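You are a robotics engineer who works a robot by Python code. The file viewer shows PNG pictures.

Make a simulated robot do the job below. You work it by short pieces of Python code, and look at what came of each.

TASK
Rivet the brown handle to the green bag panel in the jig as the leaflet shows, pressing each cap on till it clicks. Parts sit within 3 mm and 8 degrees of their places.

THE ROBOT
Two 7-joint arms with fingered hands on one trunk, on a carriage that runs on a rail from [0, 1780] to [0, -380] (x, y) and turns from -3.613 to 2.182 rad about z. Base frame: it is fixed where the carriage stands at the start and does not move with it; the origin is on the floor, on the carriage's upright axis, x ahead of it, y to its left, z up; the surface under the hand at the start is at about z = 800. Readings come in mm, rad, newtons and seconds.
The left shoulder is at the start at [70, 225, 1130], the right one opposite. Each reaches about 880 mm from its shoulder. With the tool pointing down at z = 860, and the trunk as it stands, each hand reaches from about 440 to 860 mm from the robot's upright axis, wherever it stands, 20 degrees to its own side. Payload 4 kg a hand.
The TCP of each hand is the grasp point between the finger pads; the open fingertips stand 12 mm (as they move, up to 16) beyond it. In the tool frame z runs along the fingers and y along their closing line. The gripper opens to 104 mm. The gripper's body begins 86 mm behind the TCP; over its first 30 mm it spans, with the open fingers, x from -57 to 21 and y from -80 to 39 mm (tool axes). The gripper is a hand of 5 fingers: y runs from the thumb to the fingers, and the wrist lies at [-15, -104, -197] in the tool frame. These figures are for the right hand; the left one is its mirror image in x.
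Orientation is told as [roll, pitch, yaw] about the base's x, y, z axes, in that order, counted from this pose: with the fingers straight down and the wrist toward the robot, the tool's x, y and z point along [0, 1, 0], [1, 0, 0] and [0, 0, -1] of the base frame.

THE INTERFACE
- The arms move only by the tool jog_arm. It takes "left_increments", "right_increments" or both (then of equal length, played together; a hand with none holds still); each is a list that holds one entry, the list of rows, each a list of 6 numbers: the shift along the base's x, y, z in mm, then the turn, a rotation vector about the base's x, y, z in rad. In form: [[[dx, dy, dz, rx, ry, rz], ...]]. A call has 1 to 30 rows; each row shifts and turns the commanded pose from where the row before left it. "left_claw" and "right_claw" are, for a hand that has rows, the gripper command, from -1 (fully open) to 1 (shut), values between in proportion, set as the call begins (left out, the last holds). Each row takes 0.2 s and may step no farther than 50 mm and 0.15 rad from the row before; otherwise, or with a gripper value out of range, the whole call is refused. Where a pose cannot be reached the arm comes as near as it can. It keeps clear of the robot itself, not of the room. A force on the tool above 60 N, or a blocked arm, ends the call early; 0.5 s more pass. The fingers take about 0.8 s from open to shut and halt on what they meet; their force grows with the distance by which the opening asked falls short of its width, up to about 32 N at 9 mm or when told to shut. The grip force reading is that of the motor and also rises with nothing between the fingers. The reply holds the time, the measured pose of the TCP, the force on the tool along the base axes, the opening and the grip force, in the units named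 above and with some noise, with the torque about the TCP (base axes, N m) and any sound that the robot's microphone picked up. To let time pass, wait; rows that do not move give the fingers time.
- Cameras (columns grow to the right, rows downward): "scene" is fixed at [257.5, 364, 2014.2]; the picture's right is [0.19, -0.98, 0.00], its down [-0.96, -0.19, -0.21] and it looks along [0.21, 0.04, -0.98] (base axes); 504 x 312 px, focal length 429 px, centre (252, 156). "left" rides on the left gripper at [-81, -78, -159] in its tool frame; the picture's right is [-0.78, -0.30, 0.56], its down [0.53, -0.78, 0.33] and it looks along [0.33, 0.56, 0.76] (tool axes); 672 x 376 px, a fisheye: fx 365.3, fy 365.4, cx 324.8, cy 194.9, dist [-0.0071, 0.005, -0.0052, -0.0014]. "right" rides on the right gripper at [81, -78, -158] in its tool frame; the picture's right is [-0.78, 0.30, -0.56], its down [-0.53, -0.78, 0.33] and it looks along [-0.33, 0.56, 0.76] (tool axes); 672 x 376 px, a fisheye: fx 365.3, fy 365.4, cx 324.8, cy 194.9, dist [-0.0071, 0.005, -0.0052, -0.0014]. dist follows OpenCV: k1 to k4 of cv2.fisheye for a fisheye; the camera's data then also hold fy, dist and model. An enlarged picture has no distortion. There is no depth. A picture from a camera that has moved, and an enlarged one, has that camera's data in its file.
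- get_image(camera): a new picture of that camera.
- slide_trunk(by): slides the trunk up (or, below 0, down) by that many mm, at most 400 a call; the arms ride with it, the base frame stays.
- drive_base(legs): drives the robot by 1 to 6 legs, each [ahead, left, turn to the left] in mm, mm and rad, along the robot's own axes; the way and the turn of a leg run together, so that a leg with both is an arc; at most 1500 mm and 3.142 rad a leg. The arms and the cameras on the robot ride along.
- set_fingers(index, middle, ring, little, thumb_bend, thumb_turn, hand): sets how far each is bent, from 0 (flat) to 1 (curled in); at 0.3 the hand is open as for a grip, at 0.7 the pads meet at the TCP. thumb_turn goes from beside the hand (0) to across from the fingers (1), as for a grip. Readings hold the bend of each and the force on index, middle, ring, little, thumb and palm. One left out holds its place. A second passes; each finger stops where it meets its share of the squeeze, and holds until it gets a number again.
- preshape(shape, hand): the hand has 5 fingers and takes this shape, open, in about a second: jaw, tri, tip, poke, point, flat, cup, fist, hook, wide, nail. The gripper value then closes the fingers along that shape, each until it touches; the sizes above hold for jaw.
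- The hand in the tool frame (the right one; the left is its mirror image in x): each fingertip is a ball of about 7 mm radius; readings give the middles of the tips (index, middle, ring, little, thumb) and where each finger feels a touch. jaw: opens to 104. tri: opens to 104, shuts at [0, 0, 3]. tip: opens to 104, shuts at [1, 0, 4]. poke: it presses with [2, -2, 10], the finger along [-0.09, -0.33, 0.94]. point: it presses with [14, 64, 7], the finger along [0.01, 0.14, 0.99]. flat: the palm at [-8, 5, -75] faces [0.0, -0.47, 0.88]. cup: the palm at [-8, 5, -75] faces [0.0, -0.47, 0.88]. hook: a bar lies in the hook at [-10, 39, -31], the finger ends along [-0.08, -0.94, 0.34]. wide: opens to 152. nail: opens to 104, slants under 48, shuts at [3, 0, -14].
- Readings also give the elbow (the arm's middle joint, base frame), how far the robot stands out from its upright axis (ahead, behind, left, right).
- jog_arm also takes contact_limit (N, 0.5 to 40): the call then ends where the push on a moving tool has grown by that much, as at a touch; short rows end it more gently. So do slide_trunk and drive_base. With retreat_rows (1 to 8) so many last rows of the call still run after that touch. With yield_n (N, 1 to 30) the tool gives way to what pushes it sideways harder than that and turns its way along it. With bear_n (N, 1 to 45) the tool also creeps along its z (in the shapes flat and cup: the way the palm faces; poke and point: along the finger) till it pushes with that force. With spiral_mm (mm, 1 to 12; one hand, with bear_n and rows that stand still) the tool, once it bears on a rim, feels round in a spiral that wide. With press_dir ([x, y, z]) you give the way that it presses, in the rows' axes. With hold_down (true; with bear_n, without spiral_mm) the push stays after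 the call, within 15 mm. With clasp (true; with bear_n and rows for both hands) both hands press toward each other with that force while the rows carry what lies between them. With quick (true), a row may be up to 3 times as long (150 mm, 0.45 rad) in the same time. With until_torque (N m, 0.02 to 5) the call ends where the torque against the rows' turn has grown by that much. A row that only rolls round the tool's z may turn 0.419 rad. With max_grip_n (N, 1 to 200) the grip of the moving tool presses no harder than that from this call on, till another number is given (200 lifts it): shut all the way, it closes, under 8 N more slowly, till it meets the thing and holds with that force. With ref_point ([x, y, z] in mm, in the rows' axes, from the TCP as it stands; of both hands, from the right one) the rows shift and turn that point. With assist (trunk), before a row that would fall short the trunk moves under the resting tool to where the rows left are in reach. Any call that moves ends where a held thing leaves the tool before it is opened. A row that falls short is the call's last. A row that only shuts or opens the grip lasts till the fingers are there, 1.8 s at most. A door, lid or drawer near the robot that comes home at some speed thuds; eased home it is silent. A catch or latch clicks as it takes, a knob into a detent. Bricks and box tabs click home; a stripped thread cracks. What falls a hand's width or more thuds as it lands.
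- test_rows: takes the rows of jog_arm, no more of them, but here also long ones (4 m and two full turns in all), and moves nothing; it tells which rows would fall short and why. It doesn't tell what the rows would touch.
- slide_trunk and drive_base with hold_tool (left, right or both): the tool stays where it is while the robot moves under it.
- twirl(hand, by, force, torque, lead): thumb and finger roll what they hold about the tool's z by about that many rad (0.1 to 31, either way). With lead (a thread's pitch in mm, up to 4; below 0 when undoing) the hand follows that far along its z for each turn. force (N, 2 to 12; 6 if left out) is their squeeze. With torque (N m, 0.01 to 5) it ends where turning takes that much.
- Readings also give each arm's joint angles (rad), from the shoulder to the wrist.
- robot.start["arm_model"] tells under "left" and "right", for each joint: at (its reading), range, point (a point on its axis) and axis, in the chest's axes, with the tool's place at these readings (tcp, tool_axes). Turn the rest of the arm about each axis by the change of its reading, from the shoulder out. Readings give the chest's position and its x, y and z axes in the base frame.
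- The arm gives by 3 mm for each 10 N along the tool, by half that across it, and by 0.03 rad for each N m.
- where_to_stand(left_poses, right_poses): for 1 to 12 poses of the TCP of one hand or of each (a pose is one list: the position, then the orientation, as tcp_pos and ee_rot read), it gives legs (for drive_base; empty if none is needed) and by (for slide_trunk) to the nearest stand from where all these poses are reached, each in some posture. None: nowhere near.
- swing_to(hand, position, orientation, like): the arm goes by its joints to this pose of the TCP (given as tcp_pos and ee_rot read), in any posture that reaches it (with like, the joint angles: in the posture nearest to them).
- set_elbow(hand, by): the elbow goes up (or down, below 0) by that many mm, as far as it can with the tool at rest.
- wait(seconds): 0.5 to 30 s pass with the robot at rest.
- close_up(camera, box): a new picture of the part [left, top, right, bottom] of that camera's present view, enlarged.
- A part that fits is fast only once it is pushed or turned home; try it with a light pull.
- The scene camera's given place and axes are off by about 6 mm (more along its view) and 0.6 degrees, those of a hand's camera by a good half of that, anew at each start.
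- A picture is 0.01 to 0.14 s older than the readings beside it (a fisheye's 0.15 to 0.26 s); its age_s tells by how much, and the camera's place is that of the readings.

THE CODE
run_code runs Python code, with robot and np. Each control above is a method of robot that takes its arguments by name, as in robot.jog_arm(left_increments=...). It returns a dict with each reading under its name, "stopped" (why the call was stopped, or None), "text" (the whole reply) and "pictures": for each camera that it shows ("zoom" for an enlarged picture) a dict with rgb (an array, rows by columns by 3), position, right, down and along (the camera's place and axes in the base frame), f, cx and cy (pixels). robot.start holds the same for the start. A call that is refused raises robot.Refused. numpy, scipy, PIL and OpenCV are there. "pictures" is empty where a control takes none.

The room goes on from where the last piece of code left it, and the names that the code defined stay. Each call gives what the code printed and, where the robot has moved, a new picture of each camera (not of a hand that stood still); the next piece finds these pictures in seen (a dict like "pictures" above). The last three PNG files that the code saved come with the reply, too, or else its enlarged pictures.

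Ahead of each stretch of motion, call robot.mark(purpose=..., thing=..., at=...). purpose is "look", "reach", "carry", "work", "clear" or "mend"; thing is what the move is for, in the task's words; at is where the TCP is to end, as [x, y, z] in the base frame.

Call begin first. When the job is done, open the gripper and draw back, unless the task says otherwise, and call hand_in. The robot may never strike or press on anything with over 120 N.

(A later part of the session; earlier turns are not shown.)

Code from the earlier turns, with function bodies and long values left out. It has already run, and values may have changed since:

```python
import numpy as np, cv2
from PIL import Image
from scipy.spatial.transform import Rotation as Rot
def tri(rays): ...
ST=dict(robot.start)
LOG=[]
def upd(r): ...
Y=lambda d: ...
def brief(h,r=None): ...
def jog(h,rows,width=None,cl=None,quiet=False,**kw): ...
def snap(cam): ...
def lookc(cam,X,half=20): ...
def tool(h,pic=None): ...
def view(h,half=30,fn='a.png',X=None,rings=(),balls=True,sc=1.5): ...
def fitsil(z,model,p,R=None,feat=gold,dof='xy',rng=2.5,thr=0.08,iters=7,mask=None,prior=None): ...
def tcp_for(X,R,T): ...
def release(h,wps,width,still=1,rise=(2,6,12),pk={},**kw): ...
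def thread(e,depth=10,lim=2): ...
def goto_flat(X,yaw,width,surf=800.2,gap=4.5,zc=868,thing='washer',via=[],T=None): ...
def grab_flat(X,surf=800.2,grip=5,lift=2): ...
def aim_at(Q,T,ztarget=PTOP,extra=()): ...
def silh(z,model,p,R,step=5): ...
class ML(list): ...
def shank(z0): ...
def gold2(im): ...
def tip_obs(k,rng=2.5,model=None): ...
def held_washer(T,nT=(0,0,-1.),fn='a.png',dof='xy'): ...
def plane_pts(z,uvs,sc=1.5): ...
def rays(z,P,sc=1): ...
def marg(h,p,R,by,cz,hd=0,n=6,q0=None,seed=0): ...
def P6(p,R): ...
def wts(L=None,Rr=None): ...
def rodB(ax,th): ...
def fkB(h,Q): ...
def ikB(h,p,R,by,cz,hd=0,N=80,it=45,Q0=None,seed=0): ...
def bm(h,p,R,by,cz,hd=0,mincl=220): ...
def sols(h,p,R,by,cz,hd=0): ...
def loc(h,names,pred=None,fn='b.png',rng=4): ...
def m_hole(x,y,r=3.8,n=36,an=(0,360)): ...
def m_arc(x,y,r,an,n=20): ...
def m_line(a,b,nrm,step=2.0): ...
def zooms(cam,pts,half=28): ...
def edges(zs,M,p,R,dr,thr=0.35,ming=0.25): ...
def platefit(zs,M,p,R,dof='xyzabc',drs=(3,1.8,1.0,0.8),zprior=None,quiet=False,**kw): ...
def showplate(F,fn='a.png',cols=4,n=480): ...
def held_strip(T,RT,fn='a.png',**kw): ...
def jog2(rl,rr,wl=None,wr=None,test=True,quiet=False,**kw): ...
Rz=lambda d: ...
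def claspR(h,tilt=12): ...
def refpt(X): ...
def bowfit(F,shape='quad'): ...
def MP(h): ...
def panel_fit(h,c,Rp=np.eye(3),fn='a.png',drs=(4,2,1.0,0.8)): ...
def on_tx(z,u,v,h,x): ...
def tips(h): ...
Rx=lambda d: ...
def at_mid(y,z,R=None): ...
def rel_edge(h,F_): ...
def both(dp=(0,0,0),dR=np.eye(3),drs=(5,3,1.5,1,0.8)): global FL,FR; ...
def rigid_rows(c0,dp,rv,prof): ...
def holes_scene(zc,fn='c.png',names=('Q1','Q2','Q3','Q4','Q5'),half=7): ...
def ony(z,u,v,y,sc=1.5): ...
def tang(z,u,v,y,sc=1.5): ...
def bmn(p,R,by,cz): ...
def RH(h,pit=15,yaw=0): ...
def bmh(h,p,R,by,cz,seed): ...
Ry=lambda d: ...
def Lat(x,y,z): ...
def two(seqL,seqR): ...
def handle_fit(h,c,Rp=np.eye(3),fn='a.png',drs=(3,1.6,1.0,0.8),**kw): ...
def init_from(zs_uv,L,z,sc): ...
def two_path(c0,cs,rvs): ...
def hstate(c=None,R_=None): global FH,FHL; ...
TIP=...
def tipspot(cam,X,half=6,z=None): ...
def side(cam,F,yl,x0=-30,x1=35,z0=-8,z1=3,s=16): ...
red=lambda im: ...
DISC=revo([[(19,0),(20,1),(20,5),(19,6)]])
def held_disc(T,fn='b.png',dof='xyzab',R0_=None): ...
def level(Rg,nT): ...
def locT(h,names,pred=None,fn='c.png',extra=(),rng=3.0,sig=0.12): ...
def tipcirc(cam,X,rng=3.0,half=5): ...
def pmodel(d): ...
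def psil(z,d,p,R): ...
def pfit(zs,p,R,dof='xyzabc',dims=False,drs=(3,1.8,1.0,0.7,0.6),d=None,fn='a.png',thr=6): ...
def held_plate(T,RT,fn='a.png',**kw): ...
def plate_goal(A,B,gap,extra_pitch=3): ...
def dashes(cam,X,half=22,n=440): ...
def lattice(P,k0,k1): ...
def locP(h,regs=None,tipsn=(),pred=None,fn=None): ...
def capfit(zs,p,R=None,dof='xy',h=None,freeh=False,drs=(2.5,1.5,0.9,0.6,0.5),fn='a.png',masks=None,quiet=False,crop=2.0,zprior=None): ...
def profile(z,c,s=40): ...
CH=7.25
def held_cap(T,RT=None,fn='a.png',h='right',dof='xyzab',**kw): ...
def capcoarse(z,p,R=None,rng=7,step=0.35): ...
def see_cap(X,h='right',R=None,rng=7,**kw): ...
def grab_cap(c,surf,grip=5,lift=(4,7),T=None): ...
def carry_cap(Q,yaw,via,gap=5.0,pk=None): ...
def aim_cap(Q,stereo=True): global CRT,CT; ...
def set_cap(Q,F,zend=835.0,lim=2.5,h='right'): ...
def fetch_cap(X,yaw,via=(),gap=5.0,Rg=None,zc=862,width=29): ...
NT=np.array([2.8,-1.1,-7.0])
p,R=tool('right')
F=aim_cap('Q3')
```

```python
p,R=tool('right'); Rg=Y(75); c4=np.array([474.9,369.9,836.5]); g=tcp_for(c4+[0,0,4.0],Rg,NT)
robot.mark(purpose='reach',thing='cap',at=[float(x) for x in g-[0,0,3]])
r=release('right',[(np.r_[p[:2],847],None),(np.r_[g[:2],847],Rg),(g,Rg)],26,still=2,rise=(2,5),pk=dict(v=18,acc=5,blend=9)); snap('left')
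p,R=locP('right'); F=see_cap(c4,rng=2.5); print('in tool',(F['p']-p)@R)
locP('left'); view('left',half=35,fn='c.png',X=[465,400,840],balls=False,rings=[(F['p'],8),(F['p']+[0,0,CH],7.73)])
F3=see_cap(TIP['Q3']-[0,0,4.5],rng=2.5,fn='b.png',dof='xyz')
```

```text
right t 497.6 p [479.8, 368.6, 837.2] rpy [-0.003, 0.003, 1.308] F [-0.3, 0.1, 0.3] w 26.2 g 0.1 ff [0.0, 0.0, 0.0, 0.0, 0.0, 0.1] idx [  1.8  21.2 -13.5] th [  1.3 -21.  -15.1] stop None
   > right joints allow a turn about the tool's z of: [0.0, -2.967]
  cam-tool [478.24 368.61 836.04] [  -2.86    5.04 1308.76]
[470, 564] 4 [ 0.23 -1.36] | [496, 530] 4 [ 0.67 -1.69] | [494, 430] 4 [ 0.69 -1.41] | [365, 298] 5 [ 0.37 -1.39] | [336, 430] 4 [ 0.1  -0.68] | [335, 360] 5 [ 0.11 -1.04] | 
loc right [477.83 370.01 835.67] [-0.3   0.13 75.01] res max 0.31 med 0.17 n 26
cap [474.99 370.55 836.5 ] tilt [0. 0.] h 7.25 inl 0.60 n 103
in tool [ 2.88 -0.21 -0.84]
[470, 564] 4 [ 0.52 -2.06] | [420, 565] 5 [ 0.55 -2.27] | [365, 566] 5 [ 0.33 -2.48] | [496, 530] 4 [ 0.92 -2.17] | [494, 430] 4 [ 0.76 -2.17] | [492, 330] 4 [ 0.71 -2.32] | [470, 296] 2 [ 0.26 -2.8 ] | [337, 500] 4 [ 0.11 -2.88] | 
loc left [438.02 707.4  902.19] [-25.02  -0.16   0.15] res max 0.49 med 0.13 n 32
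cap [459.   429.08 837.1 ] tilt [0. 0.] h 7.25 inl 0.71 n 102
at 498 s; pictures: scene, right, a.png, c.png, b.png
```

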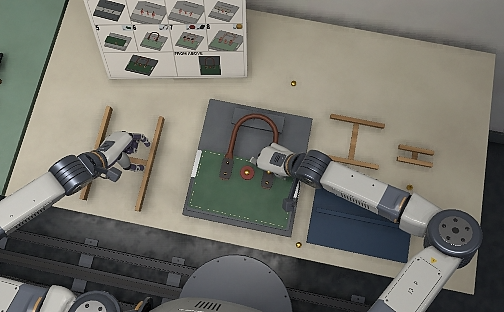

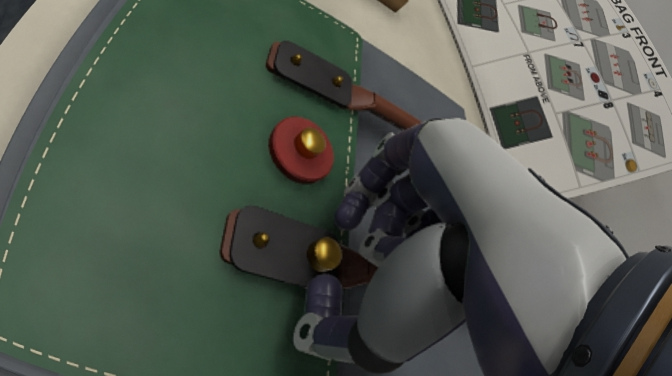

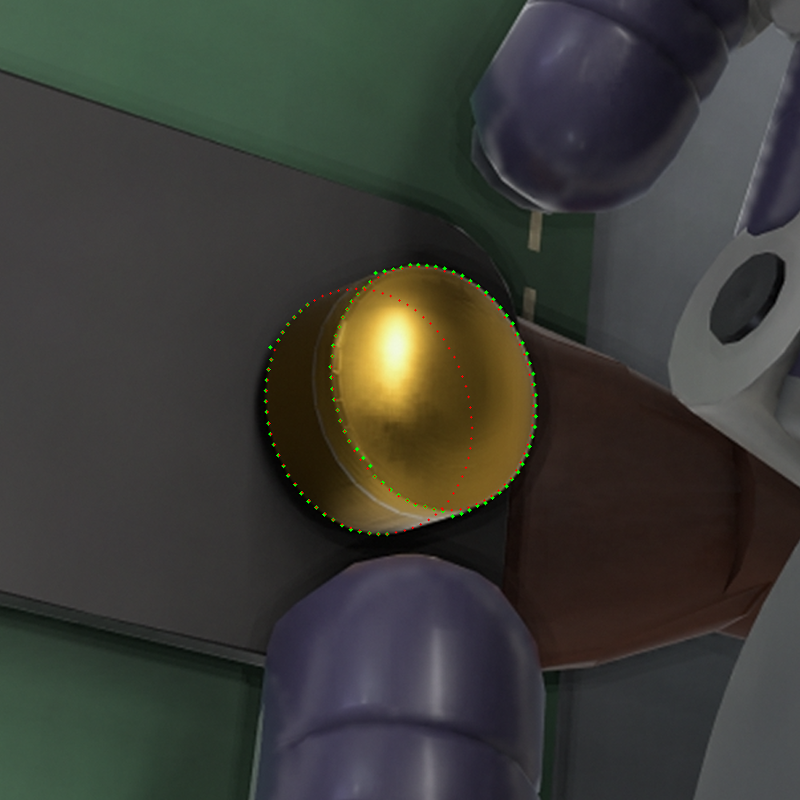

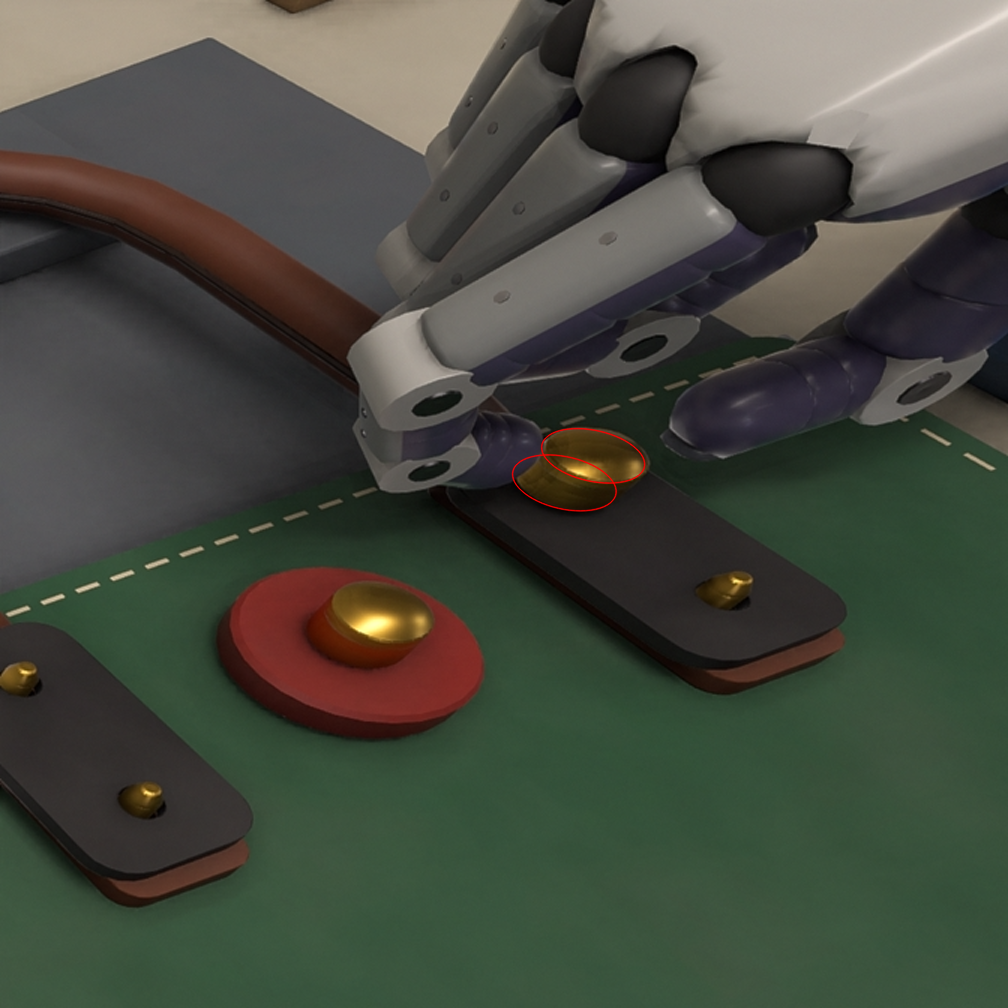

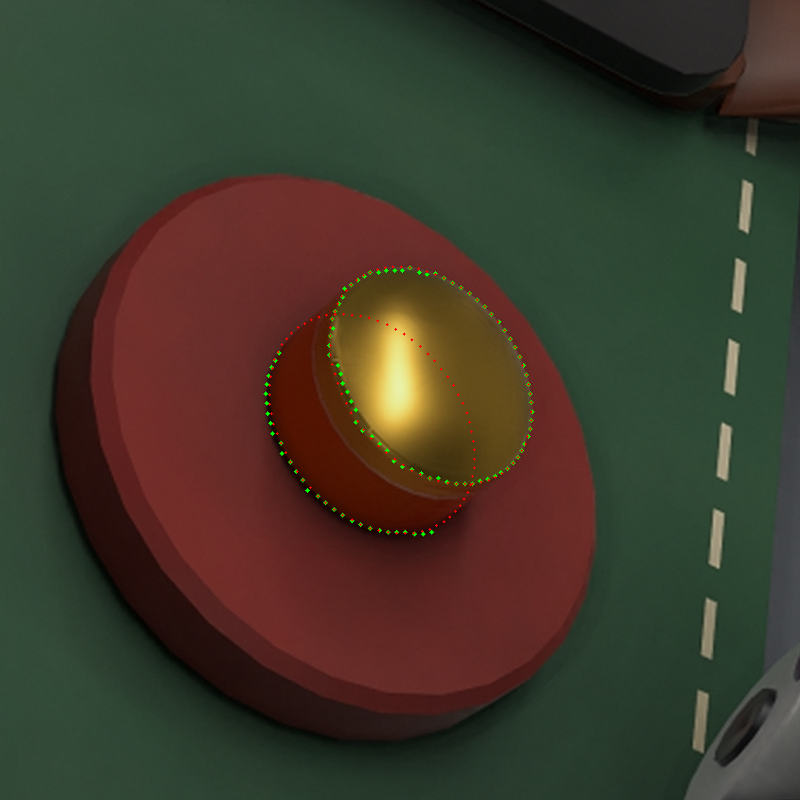

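```python
def stereo_cap(X,fn='a.png',dof='xyz',cams=('right','left')):
    zs=[lookc(c,np.array(X)+[0,0,4],24) for c in cams]; return capfit(zs,X,dof=dof,drs=(1.2,0.8,0.6,0.5),fn=fn,crop=2.2)
S3=stereo_cap([459.2,429.6,836.3]); S4=stereo_cap([474.9,370.3,836.6],fn='b.png')
zl=lookc('left',[459,429.6,833],30); zr=lookc('right',[459,429.6,833],30)
Fl=fitsil(zl,DISC,[459,429.6,828.1],feat=red,dof='xy',rng=1.5); Fr=fitsil(zr,DISC,[459,429.6,828.1],feat=red,dof='xy',rng=1.5); u=lambda v:v/np.linalg.norm(v)
print(Fl['p'],Fr['p'],tri([(zl['position'],u(Fl['p']-zl['position'])),(zr['position'],u(Fr['p']-zr['position']))]))
Fp=pfit([lookc('left',[459.5,489.5,835],36),lookc('right',[459.5,489.5,835],36)],[459.5,489.2,835.3],Rz(-0.7),fn=None,drs=(1.5,1,0.7,0.6),thr=3)
```

```text
cap [459.79 430.13 835.74] tilt [0. 0.] h 7.25 inl 0.59 n 206
cap [474.66 370.42 837.02] tilt [0. 0.] h 7.25 inl 0.70 n 179
[459.84 429.   828.1 ] [459.51 429.62 828.1 ] (array([459.54, 429.43, 828.43]), [0.17, 0.17])
plate [459.77 489.38 835.  ] yaw 0.3 tilt [0.   0.16] inl 0.64 296
at 498 s; pictures: a.png, b.png
```

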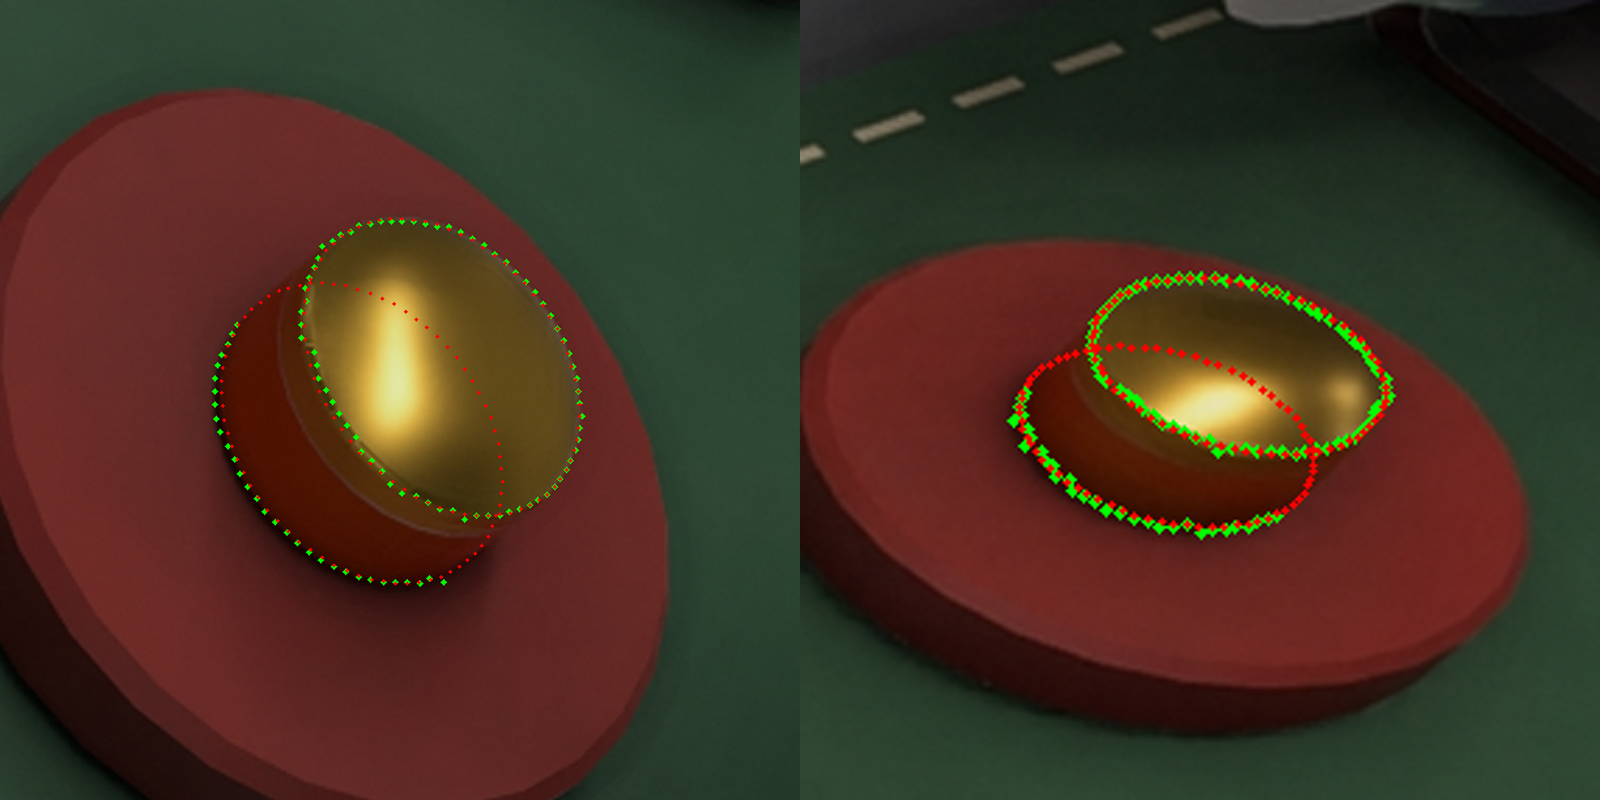

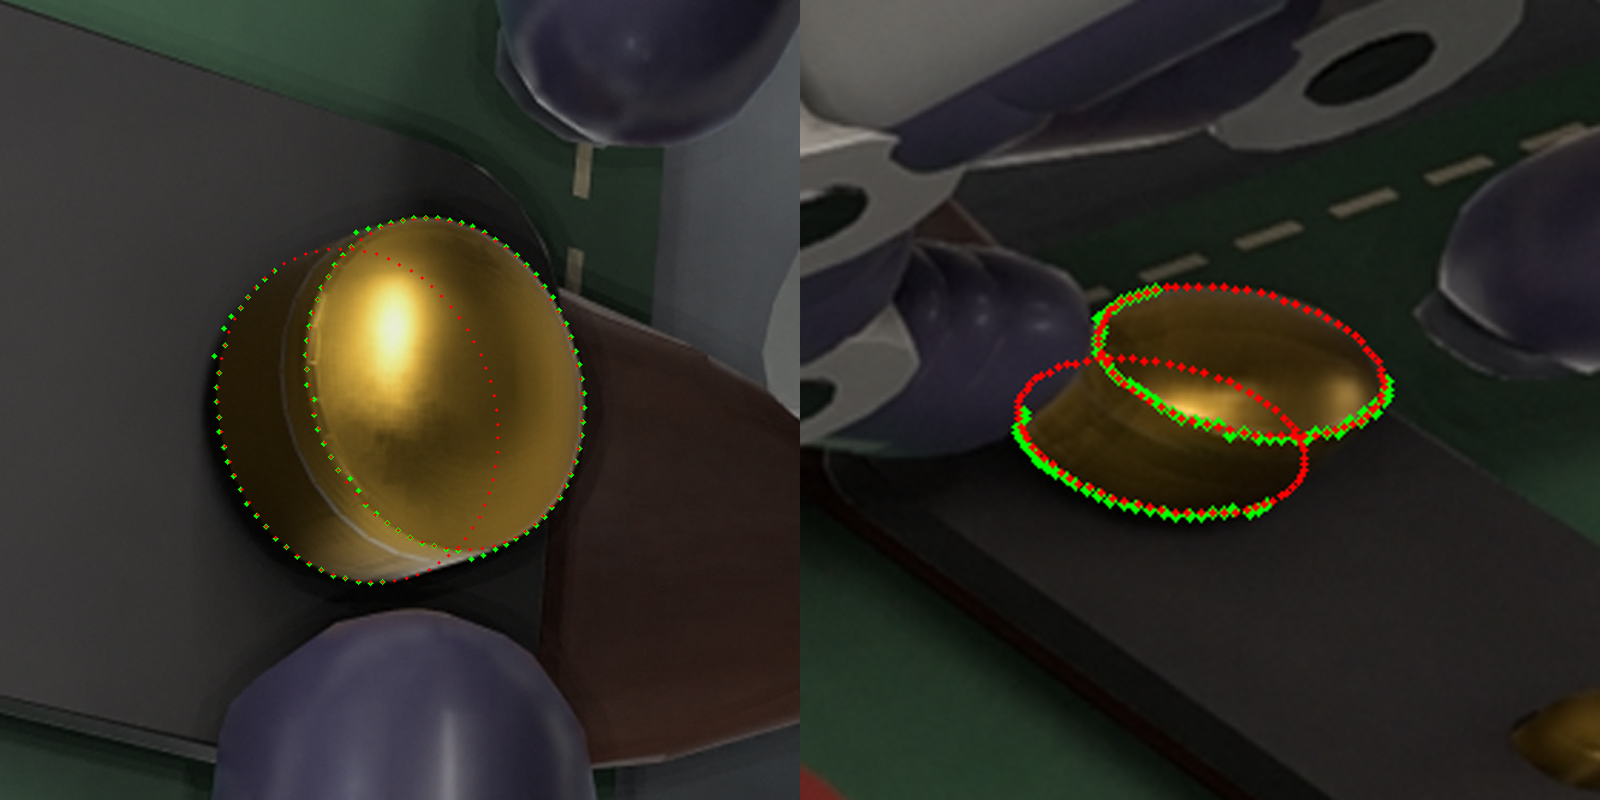

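```python
p,R=tool('right'); d=tcp_for(S4['p']+[0,0,0.6],R,NT)-p; print(d)
r=jog('right',[[d[0]/2,d[1]/2,d[2]*0.55,0,0,0],[d[0]/2,d[1]/2,d[2]*0.45,0,0,0]],quiet=True)
r=jog('right',[[0]*6]*3,cl=1,max_grip_n=6)
robot.mark(purpose='work',thing='cap',at=[float(x) for x in p+d-[0,0,2]])
r=jog('right',[[0]*6]*5,bear_n=5); heard='heard' in r['text']; snap('right'); snap('left')
p,R=locP('right'); locP('left'); S=stereo_cap(S4['p']-[0,0,0.7]); print((S['p']-p)@R,heard)
```

```text
[-0.14  0.73 -5.04]
right t 500.8 p [478.1, 370.6, 832.2] rpy [-0.003, 0.001, 1.308] F [-0.6, -0.9, 1.0] w 10.1 g 6.1 ff [6.5, 0.0, 0.0, 0.0, 6.7, 0.0] idx [  4.3  11.4 -12.7] th [  2.9 -15.  -14.9] stop None
   > left_mean force: [-0.01, -0.04, 0.04]
   > right_mean force: [-0.19, -0.04, 0.36]
   > right_touch: [[3.8, 6.8, -10.6], -, -, -, [2.8, -8.2, -12.0]]
   > right joints allow a turn about the tool's z of: [0.0, -2.967]
right t 501.9 p [479.4, 370.1, 829.4] rpy [-0.003, 0.001, 1.308] F [-0.1, -1.3, 3.4] w 10.2 g 5.8 ff [8.5, 0.0, 0.0, 0.0, 8.1, 0.0] idx [  4.3  11.4 -12.7] th [  2.7 -13.3 -15.4] stop None
   > left_mean force: [0.07, 0.04, -0.01]
   > right_mean force: [-0.08, -0.17, 3.02]
   > right_touch: [[4.2, 6.2, -12.3], -, -, -, [3.2, -9.5, -14.2]]
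   > right joints allow a turn about the tool's z of: [0.0, -2.967]
[470, 564] 5 [1.75 0.45] | [496, 530] 5 [ 2.23 -0.27] | [494, 430] 4 [ 2.05 -0.56] | [492, 330] 1 [ 1.9  -1.15] | [365, 298] 5 [ 0.73 -1.17] | [336, 430] 5 [0.51 0.24] | [335, 360] 5 [ 0.45 -0.44] | 
loc right [477.56 371.12 829.08] [-0.35 -0.04 75.01] res max 0.31 med 0.18 n 30
[470, 564] 4 [ 0.49 -1.95] | [420, 565] 5 [ 0.56 -2.16] | [365, 566] 5 [ 0.36 -2.37] | [496, 530] 4 [ 0.91 -2.  ] | [494, 430] 4 [ 0.71 -1.96] | [492, 330] 3 [ 0.65 -2.09] | [470, 296] 2 [ 0.21 -2.55] | [337, 500] 4 [ 0.16 -2.75] | 
loc left [437.74 707.44 902.3 ] [-25.03  -0.19   0.16] res max 0.48 med 0.14 n 31
cap [474.53 370.74 836.12] tilt [0. 0.] h 7.25 inl 0.49 n 138
[ 2.78 -1.14 -7.05] False
at 502 s; pictures: scene, right, a.png
```

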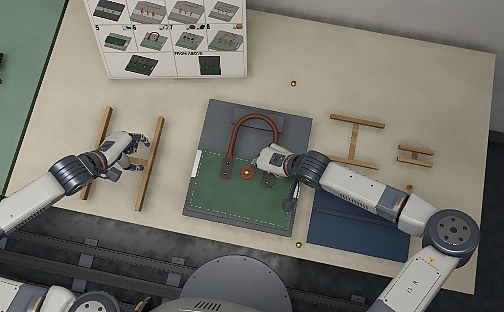

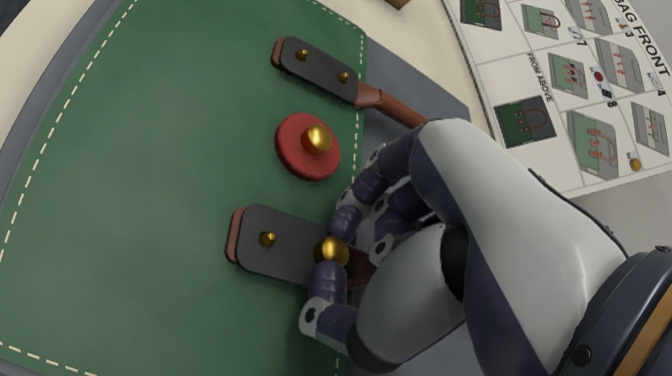

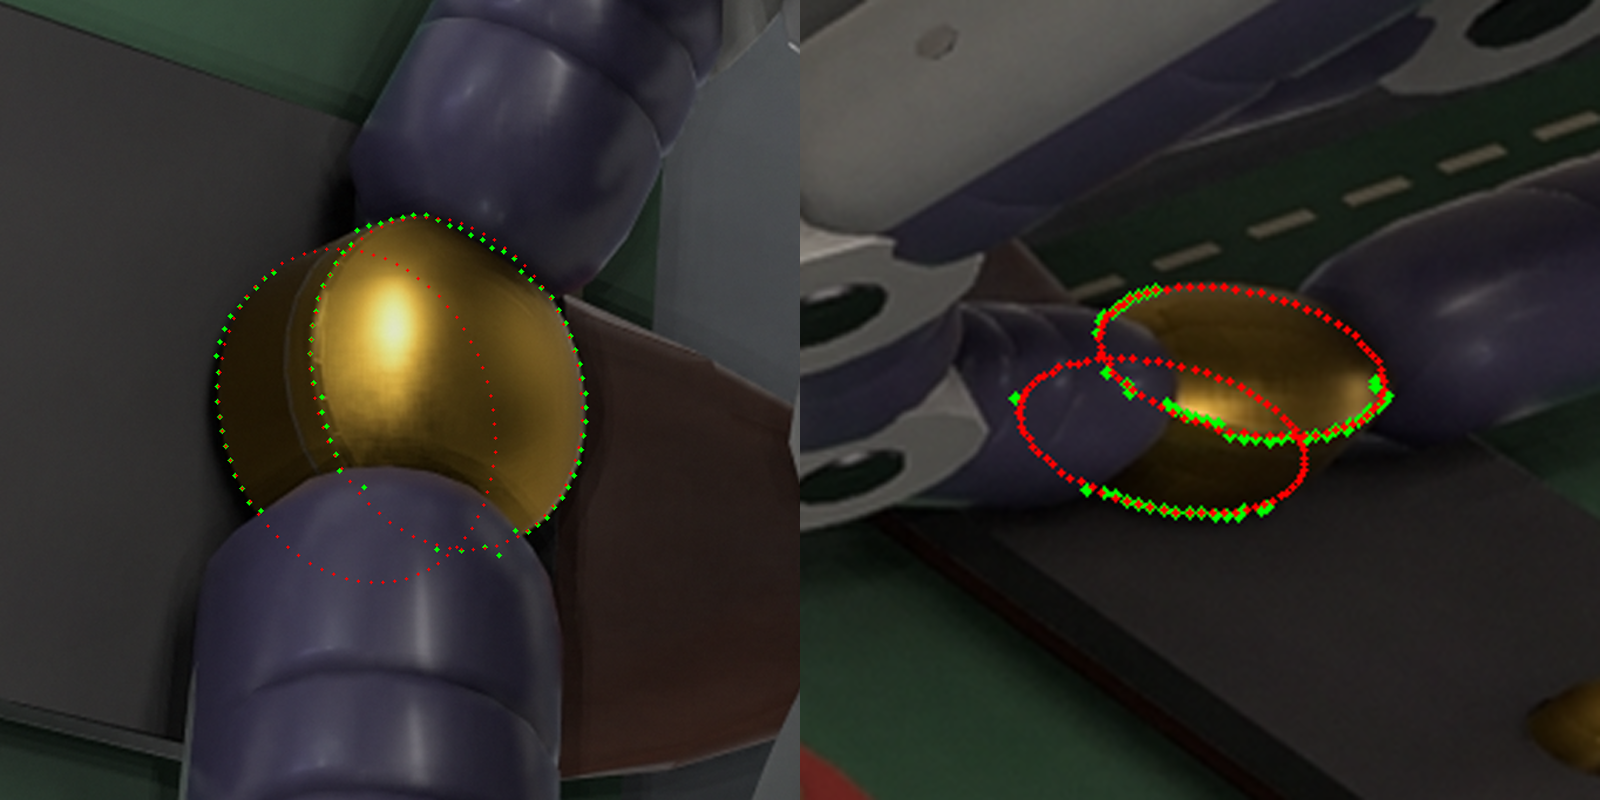

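```python
r=jog('right',[[0]*6]*5,bear_n=8); heard='heard' in r['text']; snap('right'); snap('left')
p,R=locP('right'); locP('left'); S=stereo_cap(S['p']-[0,0,0.3]); print((S['p']-p)@R,heard)
```

```text
right t 503.1 p [479.3, 370.3, 828.9] rpy [-0.005, -0.003, 1.307] F [-0.2, -0.5, 7.5] w 10.8 g 5.7 ff [12.1, 0.1, 0.1, 0.1, 9.5, 0.1] idx [  4.3  10.9 -13.7] th [  3.4 -14.4 -15.8] stop None
   > left_mean force: [0.06, 0.33, -0.24]
   > right_mean force: [0.37, -0.51, 6.4]
   > right_touch: [[4.8, 7.9, -11.3], -, -, -, [3.1, -8.9, -13.7]]
   > right joints allow a turn about the tool's z of: [0.0, -2.967]
[470, 564] 4 [ 0.23 -0.46] | [496, 530] 4 [ 0.65 -0.8 ] | [494, 430] 4 [ 0.19 -1.1 ] | [492, 330] 2 [0.94 0.12] | [365, 298] 5 [ 0.19 -0.58] | [336, 430] 4 [ 0.09 -0.37] | [335, 360] 5 [ 0.11 -0.5 ] | 
loc right [477.43 371.49 828.45] [-0.31 -0.17 74.99] res max 1.60 med 0.15 n 28
[470, 564] 4 [0.46 0.3 ] | [420, 565] 5 [0.64 0.13] | [365, 566] 5 [ 0.64 -0.05] | [496, 530] 5 [0.89 0.39] | [494, 430] 4 [0.74 0.92] | [492, 330] 5 [0.52 1.61] | [470, 296] 2 [0.23 1.58] | [337, 500] 5 [ 0.68 -0.  ] | 
loc left [437.74 707.31 902.19] [-25.03  -0.11   0.15] res max 0.48 med 0.10 n 35
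cap [474.39 370.88 836.22] tilt [0. 0.] h 7.25 inl 0.51 n 136
[ 2.74 -1.36 -7.79] False
at 503 s; pictures: scene, a.png
```

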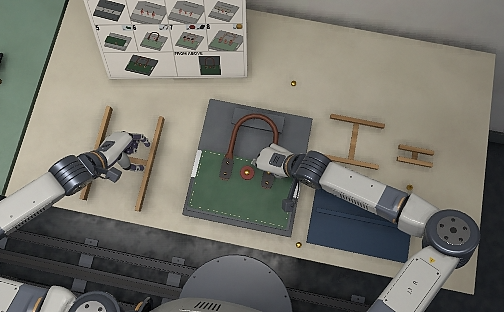

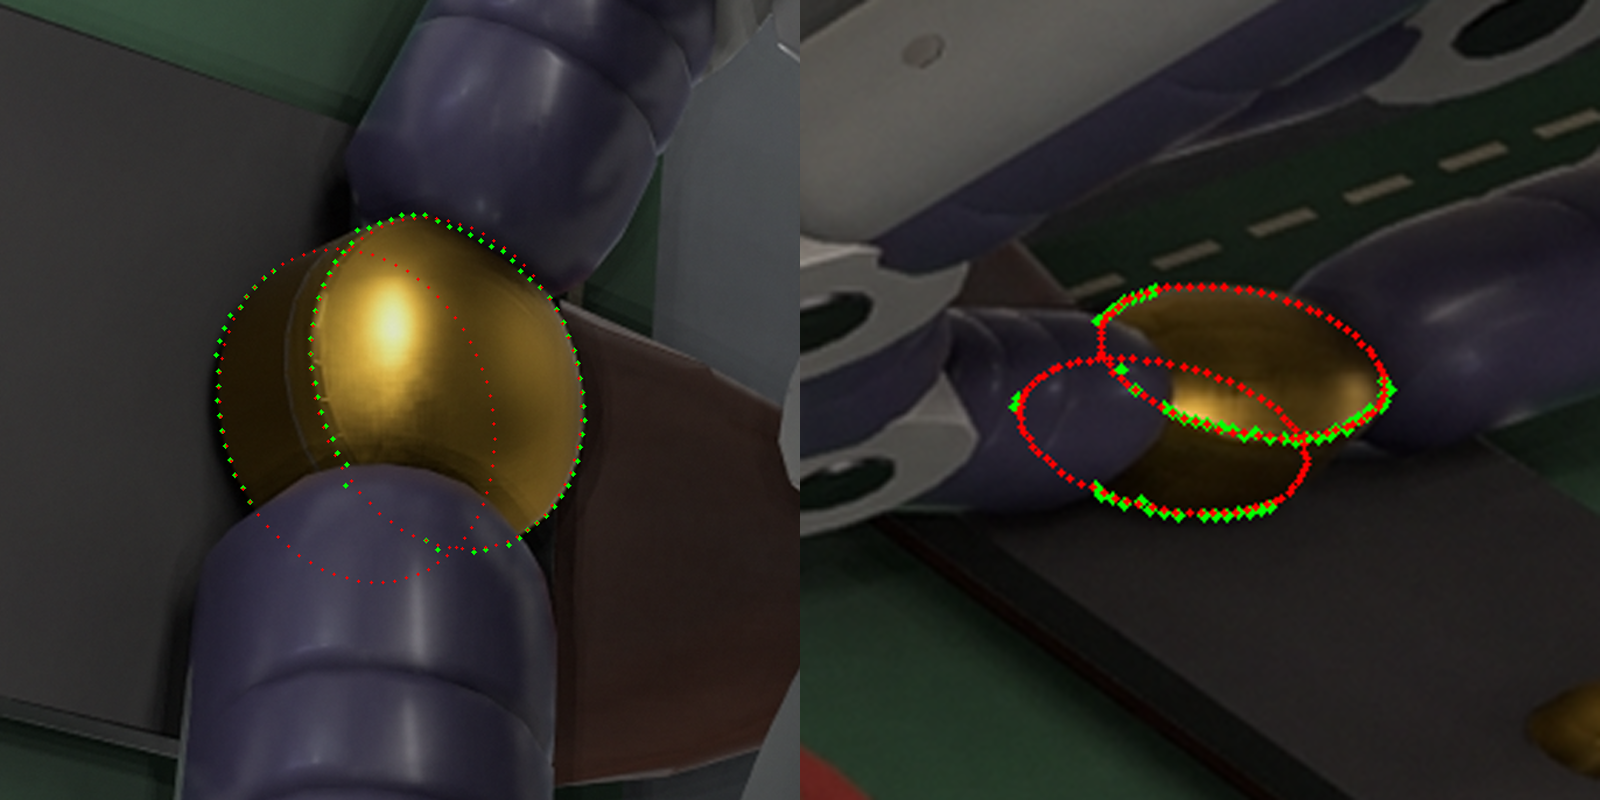

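```python
r=upd(robot.wait(seconds=0.5)); f=ST['right_mean force'][2]; print(f)
d=max(f,0)/3.3+1.6
r=jog('right',[[0,0,d/3,0,0,0]]*3+[[0]*6]*4); snap('right'); snap('left')
p,R=locP('right'); locP('left'); S=stereo_cap(S['p']+[0,0,0.5]); print((S['p']-p)@R)
```

```text
7.29
right t 505.1 p [478.9, 368.8, 830.0] rpy [-0.002, 0.001, 1.306] F [0.4, -0.5, 2.8] w 10.2 g 6.3 ff [7.5, 0.1, 0.1, 0.0, 8.0, 0.0] idx [  4.2  11.7 -14. ] th [  3.3 -13.8 -15.2] stop None
   > left_mean force: [-0.15, -0.01, -0.04]
   > right_mean force: [0.05, 0.16, 2.93]
   > right_touch: [[3.6, 7.0, -11.9], -, -, -, [2.8, -9.4, -14.5]]
   > right joints allow a turn about the tool's z of: [0.0, -2.967]
[470, 564] 5 [1.74 2.35] | [496, 530] 5 [2.46 1.64] | [494, 430] 4 [2.4  0.82] | [492, 330] 2 [2.93 0.35] | [365, 298] 5 [ 0.83 -0.49] | [336, 430] 5 [0.35 0.92] | [335, 360] 5 [0.45 0.17] | 
loc right [477.51 370.68 828.73] [-0.19 -0.01 74.97] res max 1.13 med 0.18 n 31
[470, 564] 4 [0.47 0.3 ] | [420, 565] 5 [0.6  0.16] | [365, 566] 5 [0.67 0.01] | [496, 530] 5 [0.9  0.37] | [494, 430] 5 [0.77 0.89] | [492, 330] 5 [0.57 1.48] | [470, 296] 2 [0.23 1.51] | [337, 500] 5 [0.65 0.08] | 
loc left [437.99 707.34 902.32] [-25.01  -0.09   0.16] res max 0.51 med 0.11 n 36
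cap [474.42 370.35 836.08] tilt [0. 0.] h 7.25 inl 0.53 n 135
[ 2.88 -1.13 -7.35]
at 505 s; pictures: scene, a.png
```

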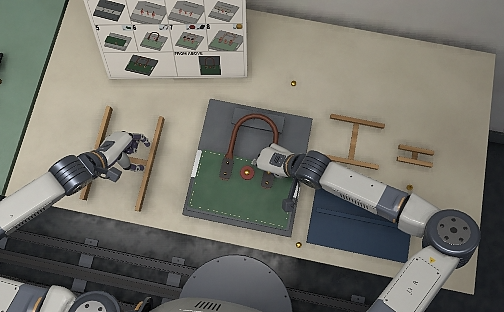

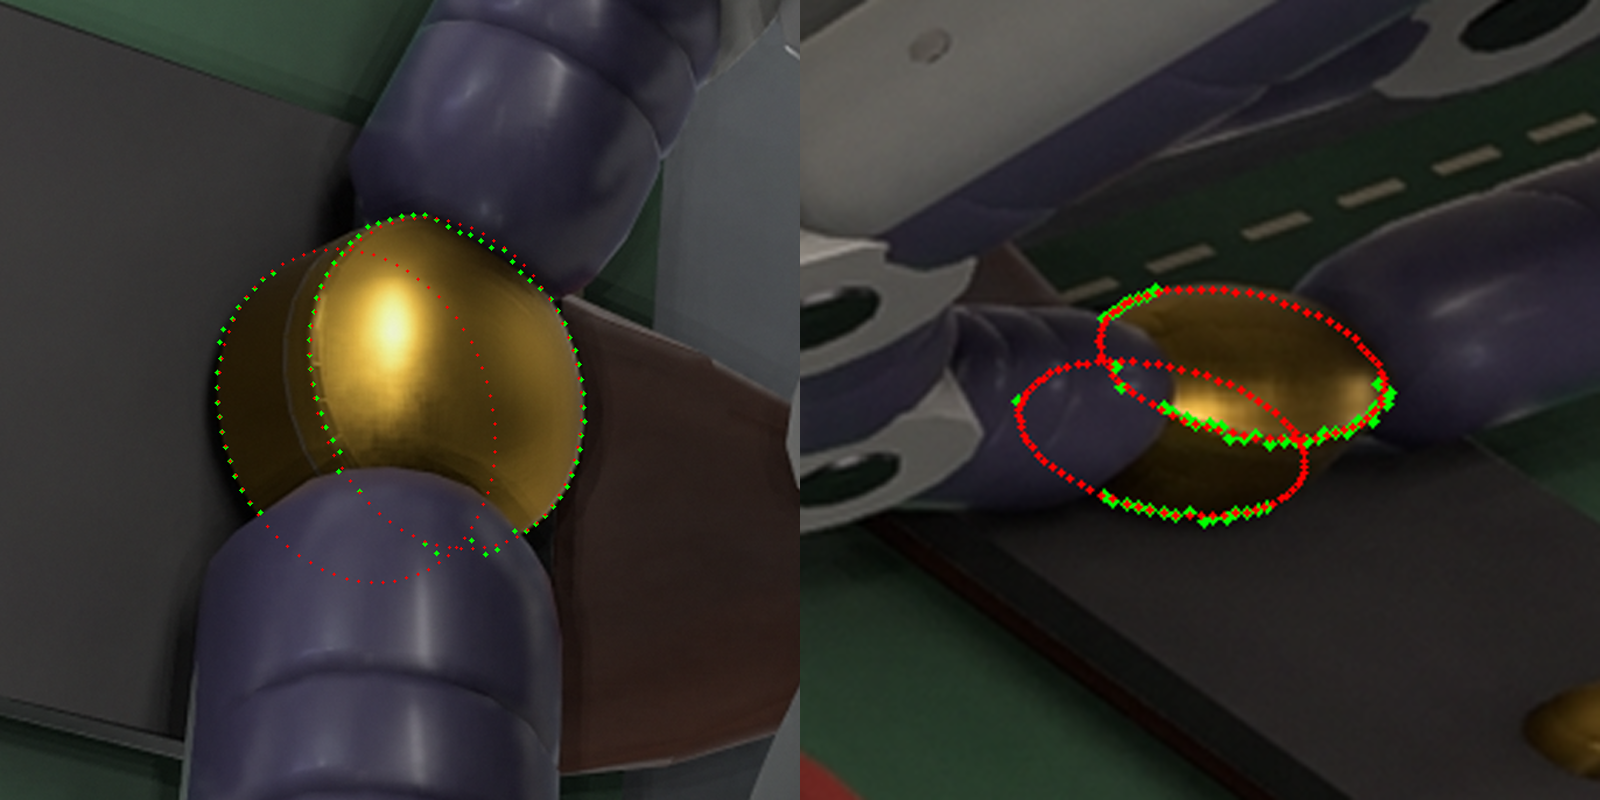

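```python
r=jog('right',[[0,0,1.3,0,0,0]]*3+[[0]*6]*4); snap('right'); snap('left')
p,R=locP('right'); locP('left'); S=stereo_cap(S['p']+[0,0,0.5]); print((S['p']-p)@R)
```

```text
right t 506.6 p [478.1, 369.8, 833.0] rpy [-0.002, 0.003, 1.306] F [0.0, 0.2, -0.4] w 10.0 g 5.2 ff [6.0, 0.0, 0.1, 0.0, 7.3, 0.0] idx [  3.3  12.1 -12.9] th [  3.3 -13.8 -15.2] stop None
   > left_mean force: [-0.08, -0.04, 0.17]
   > right_mean force: [-0.09, 0.1, -0.22]
   > right_touch: [[3.8, 6.8, -12.4], -, -, -, [3.1, -8.6, -13.4]]
   > right joints allow a turn about the tool's z of: [0.0, -2.967]
[470, 564] 5 [1.5  1.25] | [496, 530] 5 [1.95 0.52] | [494, 430] 4 [1.89 0.09] | [492, 330] 1 [ 1.76 -0.01] | [365, 298] 5 [ 1.16 -0.33] | [336, 430] 5 [0.68 0.65] | [335, 360] 5 [0.87 0.07] | 
loc right [477.65 370.6  831.73] [-0.31  0.1  75.  ] res max 0.28 med 0.21 n 30
[470, 564] 5 [ 1.19 -0.25] | [420, 565] 5 [ 1.2  -0.46] | [365, 566] 5 [ 1.16 -0.73] | [496, 530] 5 [ 1.45 -0.16] | [494, 430] 5 [1.26 0.31] | [492, 330] 4 [1.03 0.94] | [470, 296] 2 [0.72 0.74] | [337, 500] 5 [ 1.   -0.91] | 
loc left [438.13 707.38 902.35] [-25.01  -0.16   0.15] res max 0.49 med 0.13 n 36
cap [474.55 370.91 836.39] tilt [0. 0.] h 7.25 inl 0.41 n 130
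[ 3.05 -0.51 -4.67]
at 507 s; pictures: scene, a.png
```

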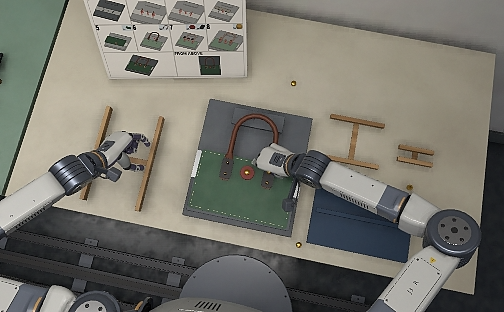

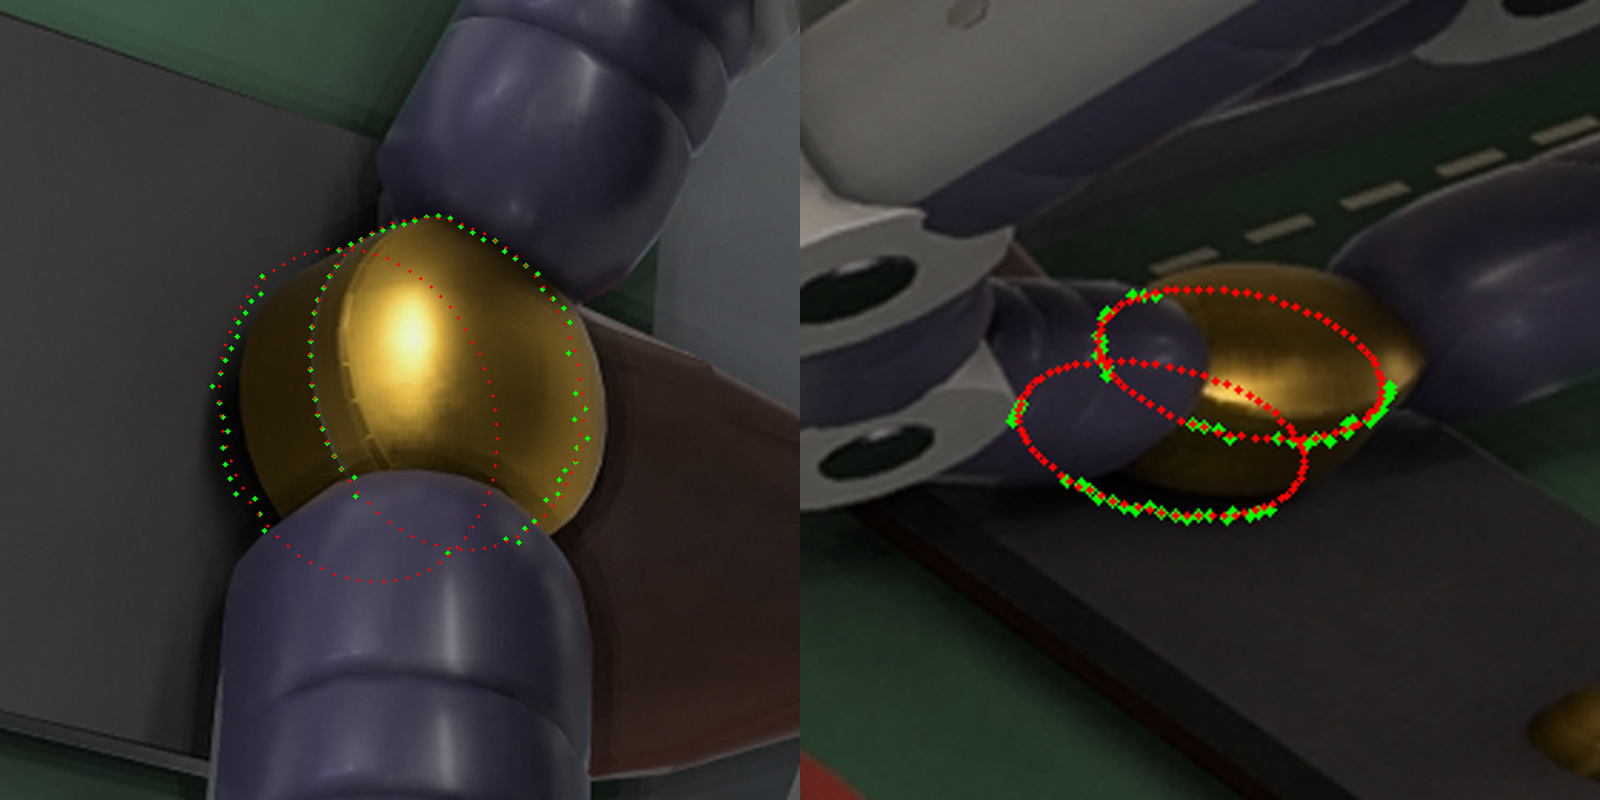

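```python
p,R=tool('right'); F=see_cap(p+R@[2.9,-1.1,-7.3],rng=2,fn=None); S=stereo_cap(F['p']); print((S['p']-p)@R)
Fp=pfit([lookc('left',[458.6,370,835],36),lookc('right',[458.6,370,835],36)],[458.3,370.3,835.3],Rz(0),fn='b.png',drs=(1.5,1,0.7,0.6),thr=3)
Image.fromarray(np.array(Image.open('b.png'))[::2,::2]).save('b.png')
z,P,r_,im=tipspot('scene',TIP['Q5']) if snap('scene') else None; print(P-TIP['Q5'],r_)
```

```text
cap [474.17 370.08 839.02] tilt [0. 0.] h 7.25 inl 0.58 n 79
cap [474.7  370.32 838.12] tilt [0. 0.] h 7.25 inl 0.58 n 132
[ 2.74 -1.04 -6.39]
plate [458.25 369.51 834.99] yaw -0.6 tilt [-0.24 -0.32] inl 0.52 263 
[-0.07 -0.    0.  ] 1.2571430248394655
at 507 s; pictures: a.png, b.png
```

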